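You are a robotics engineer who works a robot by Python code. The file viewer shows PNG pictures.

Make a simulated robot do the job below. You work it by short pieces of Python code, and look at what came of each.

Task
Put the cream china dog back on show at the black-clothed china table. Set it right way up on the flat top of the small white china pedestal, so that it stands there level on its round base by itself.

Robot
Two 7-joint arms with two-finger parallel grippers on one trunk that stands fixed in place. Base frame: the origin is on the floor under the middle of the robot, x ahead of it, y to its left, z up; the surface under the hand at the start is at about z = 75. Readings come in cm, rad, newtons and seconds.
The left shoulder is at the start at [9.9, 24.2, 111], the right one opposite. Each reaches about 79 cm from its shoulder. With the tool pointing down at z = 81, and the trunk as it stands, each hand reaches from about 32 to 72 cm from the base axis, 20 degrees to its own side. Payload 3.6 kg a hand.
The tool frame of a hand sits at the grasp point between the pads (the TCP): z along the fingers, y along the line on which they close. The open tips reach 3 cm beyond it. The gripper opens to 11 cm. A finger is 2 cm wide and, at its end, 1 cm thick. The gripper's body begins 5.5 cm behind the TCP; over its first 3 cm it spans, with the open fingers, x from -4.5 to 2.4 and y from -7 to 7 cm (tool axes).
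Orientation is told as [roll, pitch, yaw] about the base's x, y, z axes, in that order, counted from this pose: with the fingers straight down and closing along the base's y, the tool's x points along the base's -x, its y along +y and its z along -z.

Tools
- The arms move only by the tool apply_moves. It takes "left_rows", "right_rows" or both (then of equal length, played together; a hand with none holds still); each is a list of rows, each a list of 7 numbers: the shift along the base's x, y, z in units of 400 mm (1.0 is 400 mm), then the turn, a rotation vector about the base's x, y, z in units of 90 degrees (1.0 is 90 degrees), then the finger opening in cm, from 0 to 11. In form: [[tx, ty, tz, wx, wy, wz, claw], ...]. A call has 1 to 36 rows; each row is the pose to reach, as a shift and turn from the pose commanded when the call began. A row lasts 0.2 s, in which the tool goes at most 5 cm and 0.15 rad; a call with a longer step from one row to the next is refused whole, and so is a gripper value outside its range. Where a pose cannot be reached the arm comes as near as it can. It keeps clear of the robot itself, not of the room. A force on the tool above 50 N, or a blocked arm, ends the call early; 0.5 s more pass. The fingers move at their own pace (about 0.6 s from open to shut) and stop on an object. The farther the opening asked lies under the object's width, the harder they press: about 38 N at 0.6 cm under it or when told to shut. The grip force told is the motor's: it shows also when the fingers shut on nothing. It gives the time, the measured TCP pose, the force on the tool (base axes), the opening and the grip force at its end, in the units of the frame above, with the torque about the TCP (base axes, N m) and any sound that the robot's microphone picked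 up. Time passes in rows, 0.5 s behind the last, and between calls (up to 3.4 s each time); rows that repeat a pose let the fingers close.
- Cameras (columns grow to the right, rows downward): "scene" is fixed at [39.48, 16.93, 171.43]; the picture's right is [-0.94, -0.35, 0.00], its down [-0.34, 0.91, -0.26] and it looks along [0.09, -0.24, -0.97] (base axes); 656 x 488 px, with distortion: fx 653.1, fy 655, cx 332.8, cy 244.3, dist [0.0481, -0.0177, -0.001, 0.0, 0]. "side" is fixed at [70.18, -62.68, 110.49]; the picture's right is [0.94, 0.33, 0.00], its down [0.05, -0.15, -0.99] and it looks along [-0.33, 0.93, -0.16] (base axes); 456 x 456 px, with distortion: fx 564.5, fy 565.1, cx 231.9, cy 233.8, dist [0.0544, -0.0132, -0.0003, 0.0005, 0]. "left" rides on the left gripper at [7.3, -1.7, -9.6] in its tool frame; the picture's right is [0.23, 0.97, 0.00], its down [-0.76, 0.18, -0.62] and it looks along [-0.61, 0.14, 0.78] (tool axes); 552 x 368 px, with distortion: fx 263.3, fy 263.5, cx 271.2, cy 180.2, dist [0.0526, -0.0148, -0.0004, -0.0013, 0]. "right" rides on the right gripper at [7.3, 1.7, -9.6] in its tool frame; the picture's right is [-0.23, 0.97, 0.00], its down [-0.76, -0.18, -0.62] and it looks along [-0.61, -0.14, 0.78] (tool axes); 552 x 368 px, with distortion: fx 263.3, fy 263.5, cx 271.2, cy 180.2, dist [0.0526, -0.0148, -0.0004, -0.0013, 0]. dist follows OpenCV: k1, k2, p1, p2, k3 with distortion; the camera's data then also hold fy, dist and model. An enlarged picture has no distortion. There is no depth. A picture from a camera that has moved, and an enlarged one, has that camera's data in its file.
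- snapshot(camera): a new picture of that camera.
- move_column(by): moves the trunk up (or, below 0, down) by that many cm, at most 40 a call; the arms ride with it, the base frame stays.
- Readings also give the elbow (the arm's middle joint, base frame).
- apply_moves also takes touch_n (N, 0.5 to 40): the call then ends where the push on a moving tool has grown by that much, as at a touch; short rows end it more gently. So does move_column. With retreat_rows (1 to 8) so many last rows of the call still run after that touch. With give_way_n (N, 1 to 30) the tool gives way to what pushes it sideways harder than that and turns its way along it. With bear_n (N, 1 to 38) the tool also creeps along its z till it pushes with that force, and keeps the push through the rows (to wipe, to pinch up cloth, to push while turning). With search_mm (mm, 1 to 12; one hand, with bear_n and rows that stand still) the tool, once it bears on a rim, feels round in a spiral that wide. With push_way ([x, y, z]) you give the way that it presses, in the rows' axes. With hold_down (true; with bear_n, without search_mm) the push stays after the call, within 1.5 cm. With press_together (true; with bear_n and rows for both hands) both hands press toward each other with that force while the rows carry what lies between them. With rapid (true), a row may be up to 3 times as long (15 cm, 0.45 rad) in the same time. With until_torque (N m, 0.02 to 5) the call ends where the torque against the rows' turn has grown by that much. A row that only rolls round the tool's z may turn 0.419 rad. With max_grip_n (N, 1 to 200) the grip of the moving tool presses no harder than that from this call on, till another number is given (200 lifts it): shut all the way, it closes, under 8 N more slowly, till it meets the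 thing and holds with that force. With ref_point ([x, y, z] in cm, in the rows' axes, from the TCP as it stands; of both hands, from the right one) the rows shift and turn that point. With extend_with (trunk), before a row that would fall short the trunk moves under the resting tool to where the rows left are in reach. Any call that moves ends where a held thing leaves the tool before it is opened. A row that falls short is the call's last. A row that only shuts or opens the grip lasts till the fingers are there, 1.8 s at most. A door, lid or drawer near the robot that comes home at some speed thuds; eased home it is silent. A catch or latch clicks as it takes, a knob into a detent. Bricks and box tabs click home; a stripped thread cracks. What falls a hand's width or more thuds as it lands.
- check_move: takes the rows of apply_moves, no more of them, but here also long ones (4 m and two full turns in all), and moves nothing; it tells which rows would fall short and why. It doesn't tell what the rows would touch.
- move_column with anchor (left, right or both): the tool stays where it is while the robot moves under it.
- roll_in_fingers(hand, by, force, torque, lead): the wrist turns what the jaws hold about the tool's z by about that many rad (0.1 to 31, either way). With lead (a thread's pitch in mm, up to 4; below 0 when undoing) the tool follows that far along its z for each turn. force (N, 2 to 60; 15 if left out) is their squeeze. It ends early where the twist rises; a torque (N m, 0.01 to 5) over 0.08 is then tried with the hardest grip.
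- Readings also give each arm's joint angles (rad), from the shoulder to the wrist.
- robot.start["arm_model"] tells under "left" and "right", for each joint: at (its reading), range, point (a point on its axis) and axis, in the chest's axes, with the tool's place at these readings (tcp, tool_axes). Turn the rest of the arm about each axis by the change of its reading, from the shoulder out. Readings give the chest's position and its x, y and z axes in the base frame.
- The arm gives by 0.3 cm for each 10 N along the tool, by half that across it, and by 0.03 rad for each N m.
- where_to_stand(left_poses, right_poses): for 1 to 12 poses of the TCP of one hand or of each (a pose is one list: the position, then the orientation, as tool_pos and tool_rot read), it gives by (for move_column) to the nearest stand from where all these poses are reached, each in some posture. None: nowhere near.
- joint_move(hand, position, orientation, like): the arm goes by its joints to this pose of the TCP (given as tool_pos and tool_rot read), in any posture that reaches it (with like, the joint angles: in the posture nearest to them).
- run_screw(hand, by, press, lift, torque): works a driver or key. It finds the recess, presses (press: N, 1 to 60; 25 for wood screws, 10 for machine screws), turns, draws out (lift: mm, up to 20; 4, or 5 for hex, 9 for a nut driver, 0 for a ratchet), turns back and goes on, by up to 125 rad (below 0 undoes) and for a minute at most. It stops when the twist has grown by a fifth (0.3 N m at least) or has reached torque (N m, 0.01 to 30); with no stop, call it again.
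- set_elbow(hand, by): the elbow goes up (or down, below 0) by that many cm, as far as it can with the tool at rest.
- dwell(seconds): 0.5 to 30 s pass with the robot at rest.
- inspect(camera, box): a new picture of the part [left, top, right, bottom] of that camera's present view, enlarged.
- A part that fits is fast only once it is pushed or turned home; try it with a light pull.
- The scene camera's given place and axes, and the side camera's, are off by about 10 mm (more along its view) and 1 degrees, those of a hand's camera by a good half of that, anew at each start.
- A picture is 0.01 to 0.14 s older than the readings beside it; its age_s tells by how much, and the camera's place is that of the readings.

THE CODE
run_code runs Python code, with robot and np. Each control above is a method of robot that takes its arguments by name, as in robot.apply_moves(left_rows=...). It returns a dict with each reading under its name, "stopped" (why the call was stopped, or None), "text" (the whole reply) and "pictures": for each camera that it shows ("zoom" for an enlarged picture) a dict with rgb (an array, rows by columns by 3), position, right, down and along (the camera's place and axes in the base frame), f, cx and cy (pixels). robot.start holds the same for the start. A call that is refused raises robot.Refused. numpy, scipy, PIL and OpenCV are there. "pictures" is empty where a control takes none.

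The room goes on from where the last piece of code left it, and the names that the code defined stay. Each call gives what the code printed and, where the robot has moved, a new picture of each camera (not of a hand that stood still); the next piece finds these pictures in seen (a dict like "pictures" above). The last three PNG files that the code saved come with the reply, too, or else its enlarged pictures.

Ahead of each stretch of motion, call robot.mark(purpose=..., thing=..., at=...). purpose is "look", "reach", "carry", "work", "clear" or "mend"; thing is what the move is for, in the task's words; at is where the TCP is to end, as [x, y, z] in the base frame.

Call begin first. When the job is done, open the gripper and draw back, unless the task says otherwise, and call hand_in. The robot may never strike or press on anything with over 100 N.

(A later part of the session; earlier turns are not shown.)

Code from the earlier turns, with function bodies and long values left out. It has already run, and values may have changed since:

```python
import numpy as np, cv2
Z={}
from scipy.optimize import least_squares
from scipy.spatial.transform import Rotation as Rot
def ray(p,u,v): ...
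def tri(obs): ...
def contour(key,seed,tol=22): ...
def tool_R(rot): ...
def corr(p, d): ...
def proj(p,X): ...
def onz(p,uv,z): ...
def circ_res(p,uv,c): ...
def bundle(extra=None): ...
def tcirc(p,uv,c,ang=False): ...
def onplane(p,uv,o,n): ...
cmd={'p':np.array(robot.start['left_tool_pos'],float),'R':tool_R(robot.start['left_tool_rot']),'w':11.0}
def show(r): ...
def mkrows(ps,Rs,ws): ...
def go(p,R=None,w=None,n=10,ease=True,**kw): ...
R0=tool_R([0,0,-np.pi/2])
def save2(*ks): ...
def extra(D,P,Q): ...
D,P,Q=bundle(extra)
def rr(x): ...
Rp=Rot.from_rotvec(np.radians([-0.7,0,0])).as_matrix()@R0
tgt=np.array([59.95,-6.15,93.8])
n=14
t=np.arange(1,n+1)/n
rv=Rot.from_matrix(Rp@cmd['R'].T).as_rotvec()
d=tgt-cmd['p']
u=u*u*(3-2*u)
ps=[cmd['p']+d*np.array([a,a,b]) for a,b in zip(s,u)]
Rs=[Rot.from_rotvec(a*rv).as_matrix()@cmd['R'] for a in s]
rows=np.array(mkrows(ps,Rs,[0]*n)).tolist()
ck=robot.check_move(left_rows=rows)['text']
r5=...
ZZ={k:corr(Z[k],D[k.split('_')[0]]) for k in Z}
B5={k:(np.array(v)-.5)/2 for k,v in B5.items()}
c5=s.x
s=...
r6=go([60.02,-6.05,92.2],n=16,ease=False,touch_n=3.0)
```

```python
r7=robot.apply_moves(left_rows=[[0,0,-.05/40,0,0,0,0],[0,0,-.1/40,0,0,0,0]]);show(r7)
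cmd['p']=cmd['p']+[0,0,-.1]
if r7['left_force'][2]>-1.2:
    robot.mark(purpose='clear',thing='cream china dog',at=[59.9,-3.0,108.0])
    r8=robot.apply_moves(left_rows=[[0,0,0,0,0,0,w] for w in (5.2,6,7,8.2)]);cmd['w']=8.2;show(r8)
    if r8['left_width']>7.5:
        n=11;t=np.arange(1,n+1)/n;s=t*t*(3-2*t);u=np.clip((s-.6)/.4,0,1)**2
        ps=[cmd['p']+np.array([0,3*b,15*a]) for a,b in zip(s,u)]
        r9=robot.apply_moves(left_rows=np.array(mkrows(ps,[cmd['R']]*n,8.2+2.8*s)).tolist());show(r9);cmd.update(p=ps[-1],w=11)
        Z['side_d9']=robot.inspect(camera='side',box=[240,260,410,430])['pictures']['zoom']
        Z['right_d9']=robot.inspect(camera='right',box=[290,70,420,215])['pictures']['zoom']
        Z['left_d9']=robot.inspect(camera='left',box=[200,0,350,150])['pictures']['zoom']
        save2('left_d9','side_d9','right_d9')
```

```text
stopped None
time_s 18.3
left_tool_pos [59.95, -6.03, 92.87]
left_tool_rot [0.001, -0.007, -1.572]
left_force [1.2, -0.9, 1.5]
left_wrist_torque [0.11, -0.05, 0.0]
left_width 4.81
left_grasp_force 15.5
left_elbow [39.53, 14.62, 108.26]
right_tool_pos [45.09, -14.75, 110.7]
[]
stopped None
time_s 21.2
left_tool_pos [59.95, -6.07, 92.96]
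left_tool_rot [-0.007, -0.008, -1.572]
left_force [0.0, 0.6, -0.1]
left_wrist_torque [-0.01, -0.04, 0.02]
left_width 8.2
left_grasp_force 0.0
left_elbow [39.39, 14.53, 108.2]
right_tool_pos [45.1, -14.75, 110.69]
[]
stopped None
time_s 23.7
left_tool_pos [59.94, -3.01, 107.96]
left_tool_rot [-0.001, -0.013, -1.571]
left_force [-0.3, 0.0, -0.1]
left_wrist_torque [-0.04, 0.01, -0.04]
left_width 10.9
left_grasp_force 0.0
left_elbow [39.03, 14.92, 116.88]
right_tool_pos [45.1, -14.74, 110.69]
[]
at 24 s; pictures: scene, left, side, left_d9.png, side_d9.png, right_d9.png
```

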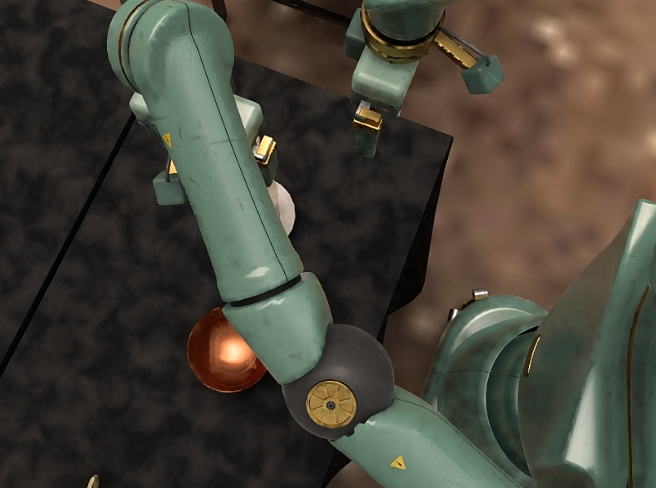

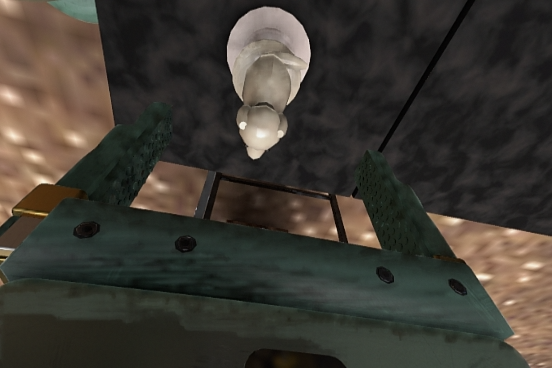

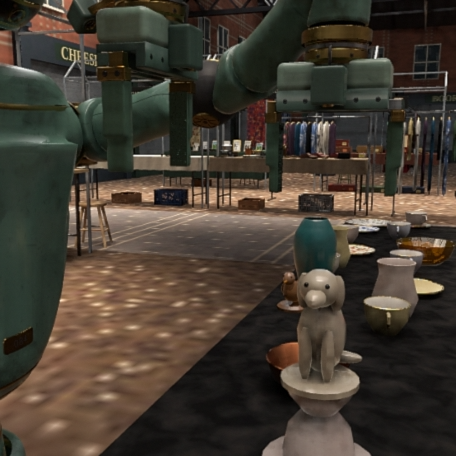

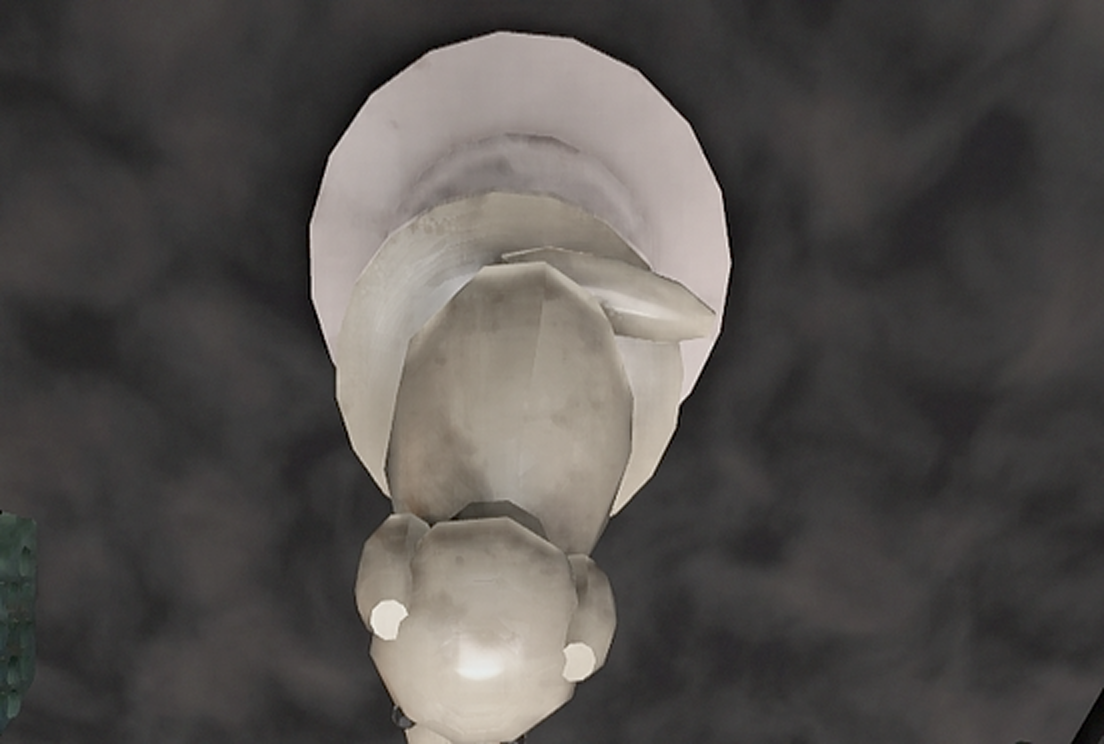

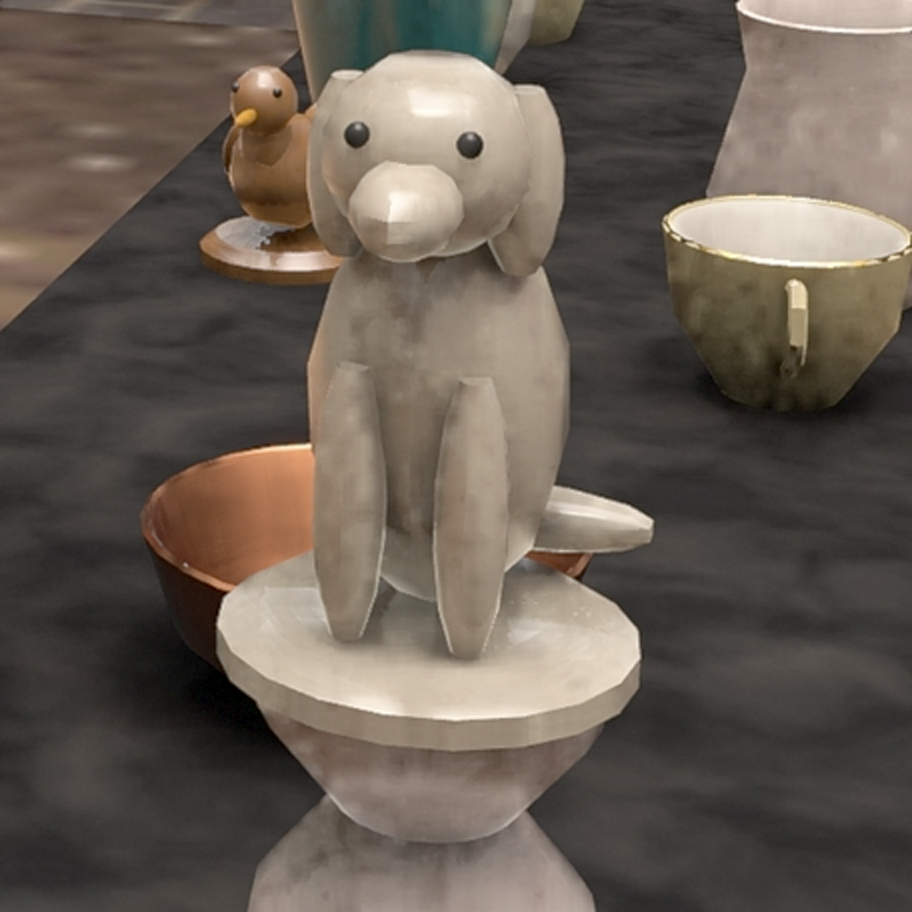

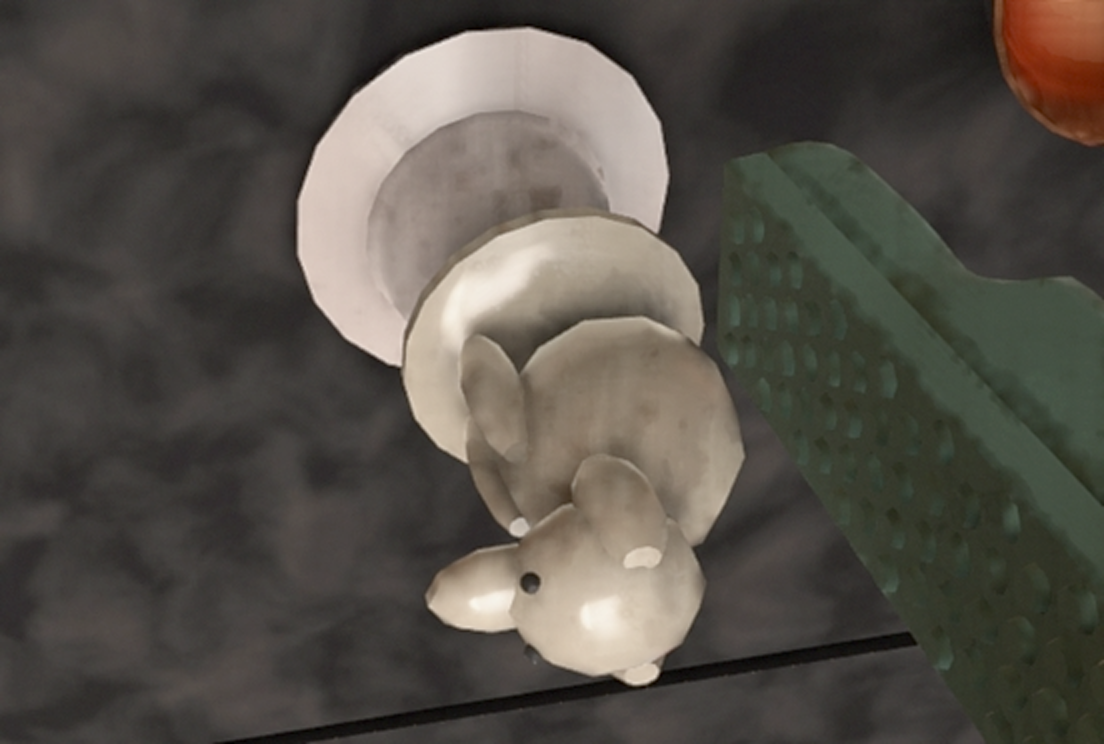

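```python
ZZ={k:corr(Z[k],D[k.split('_')[0]]) for k in Z}
B9={'side_d9':[(249,576),(223,598),(217,623),(231,651),(264,676),(316,698),(381,714),(453,720),(523,716),(583,703),(624,683),(641,658),(639,632),(617,606)],
'right_d9':[(441,449),(414,416),(405,372),(416,322),(447,274),(493,238),(546,218),(602,216),(652,231),(687,263),(704,305)]}
B9={k:(np.array(v)-.5)/2 for k,v in B9.items()}
s=least_squares(lambda c:np.concatenate([tcirc(ZZ[k],B9[k],c) for k in B9]),[60,-6,85.5,4.16,0,0])
print('offset',(s.x[:3]-Q['top'][:3]).round(2),'tilt',np.degrees(s.x[4:]).round(2))
z=robot.inspect(camera='side',box=[240,260,410,430])['pictures']['zoom']
g=lambda p:cv2.cvtColor(p['rgb'],cv2.COLOR_RGB2GRAY)[20:380,140:300].astype(np.float32)
print(cv2.phaseCorrelate(g(z),g(Z['side_d9'])))
```

```text
offset [-0.04  0.08  0.62] tilt [0.27 0.51]
((-0.005374581451221161, -0.0058031596432499555), 0.9915817698505189)
at 24 s; pictures: 047_zoom.png
```

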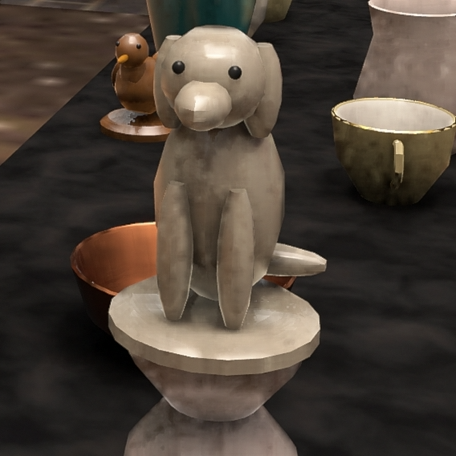

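Request:
hand_in()

```text
Handed in.
```

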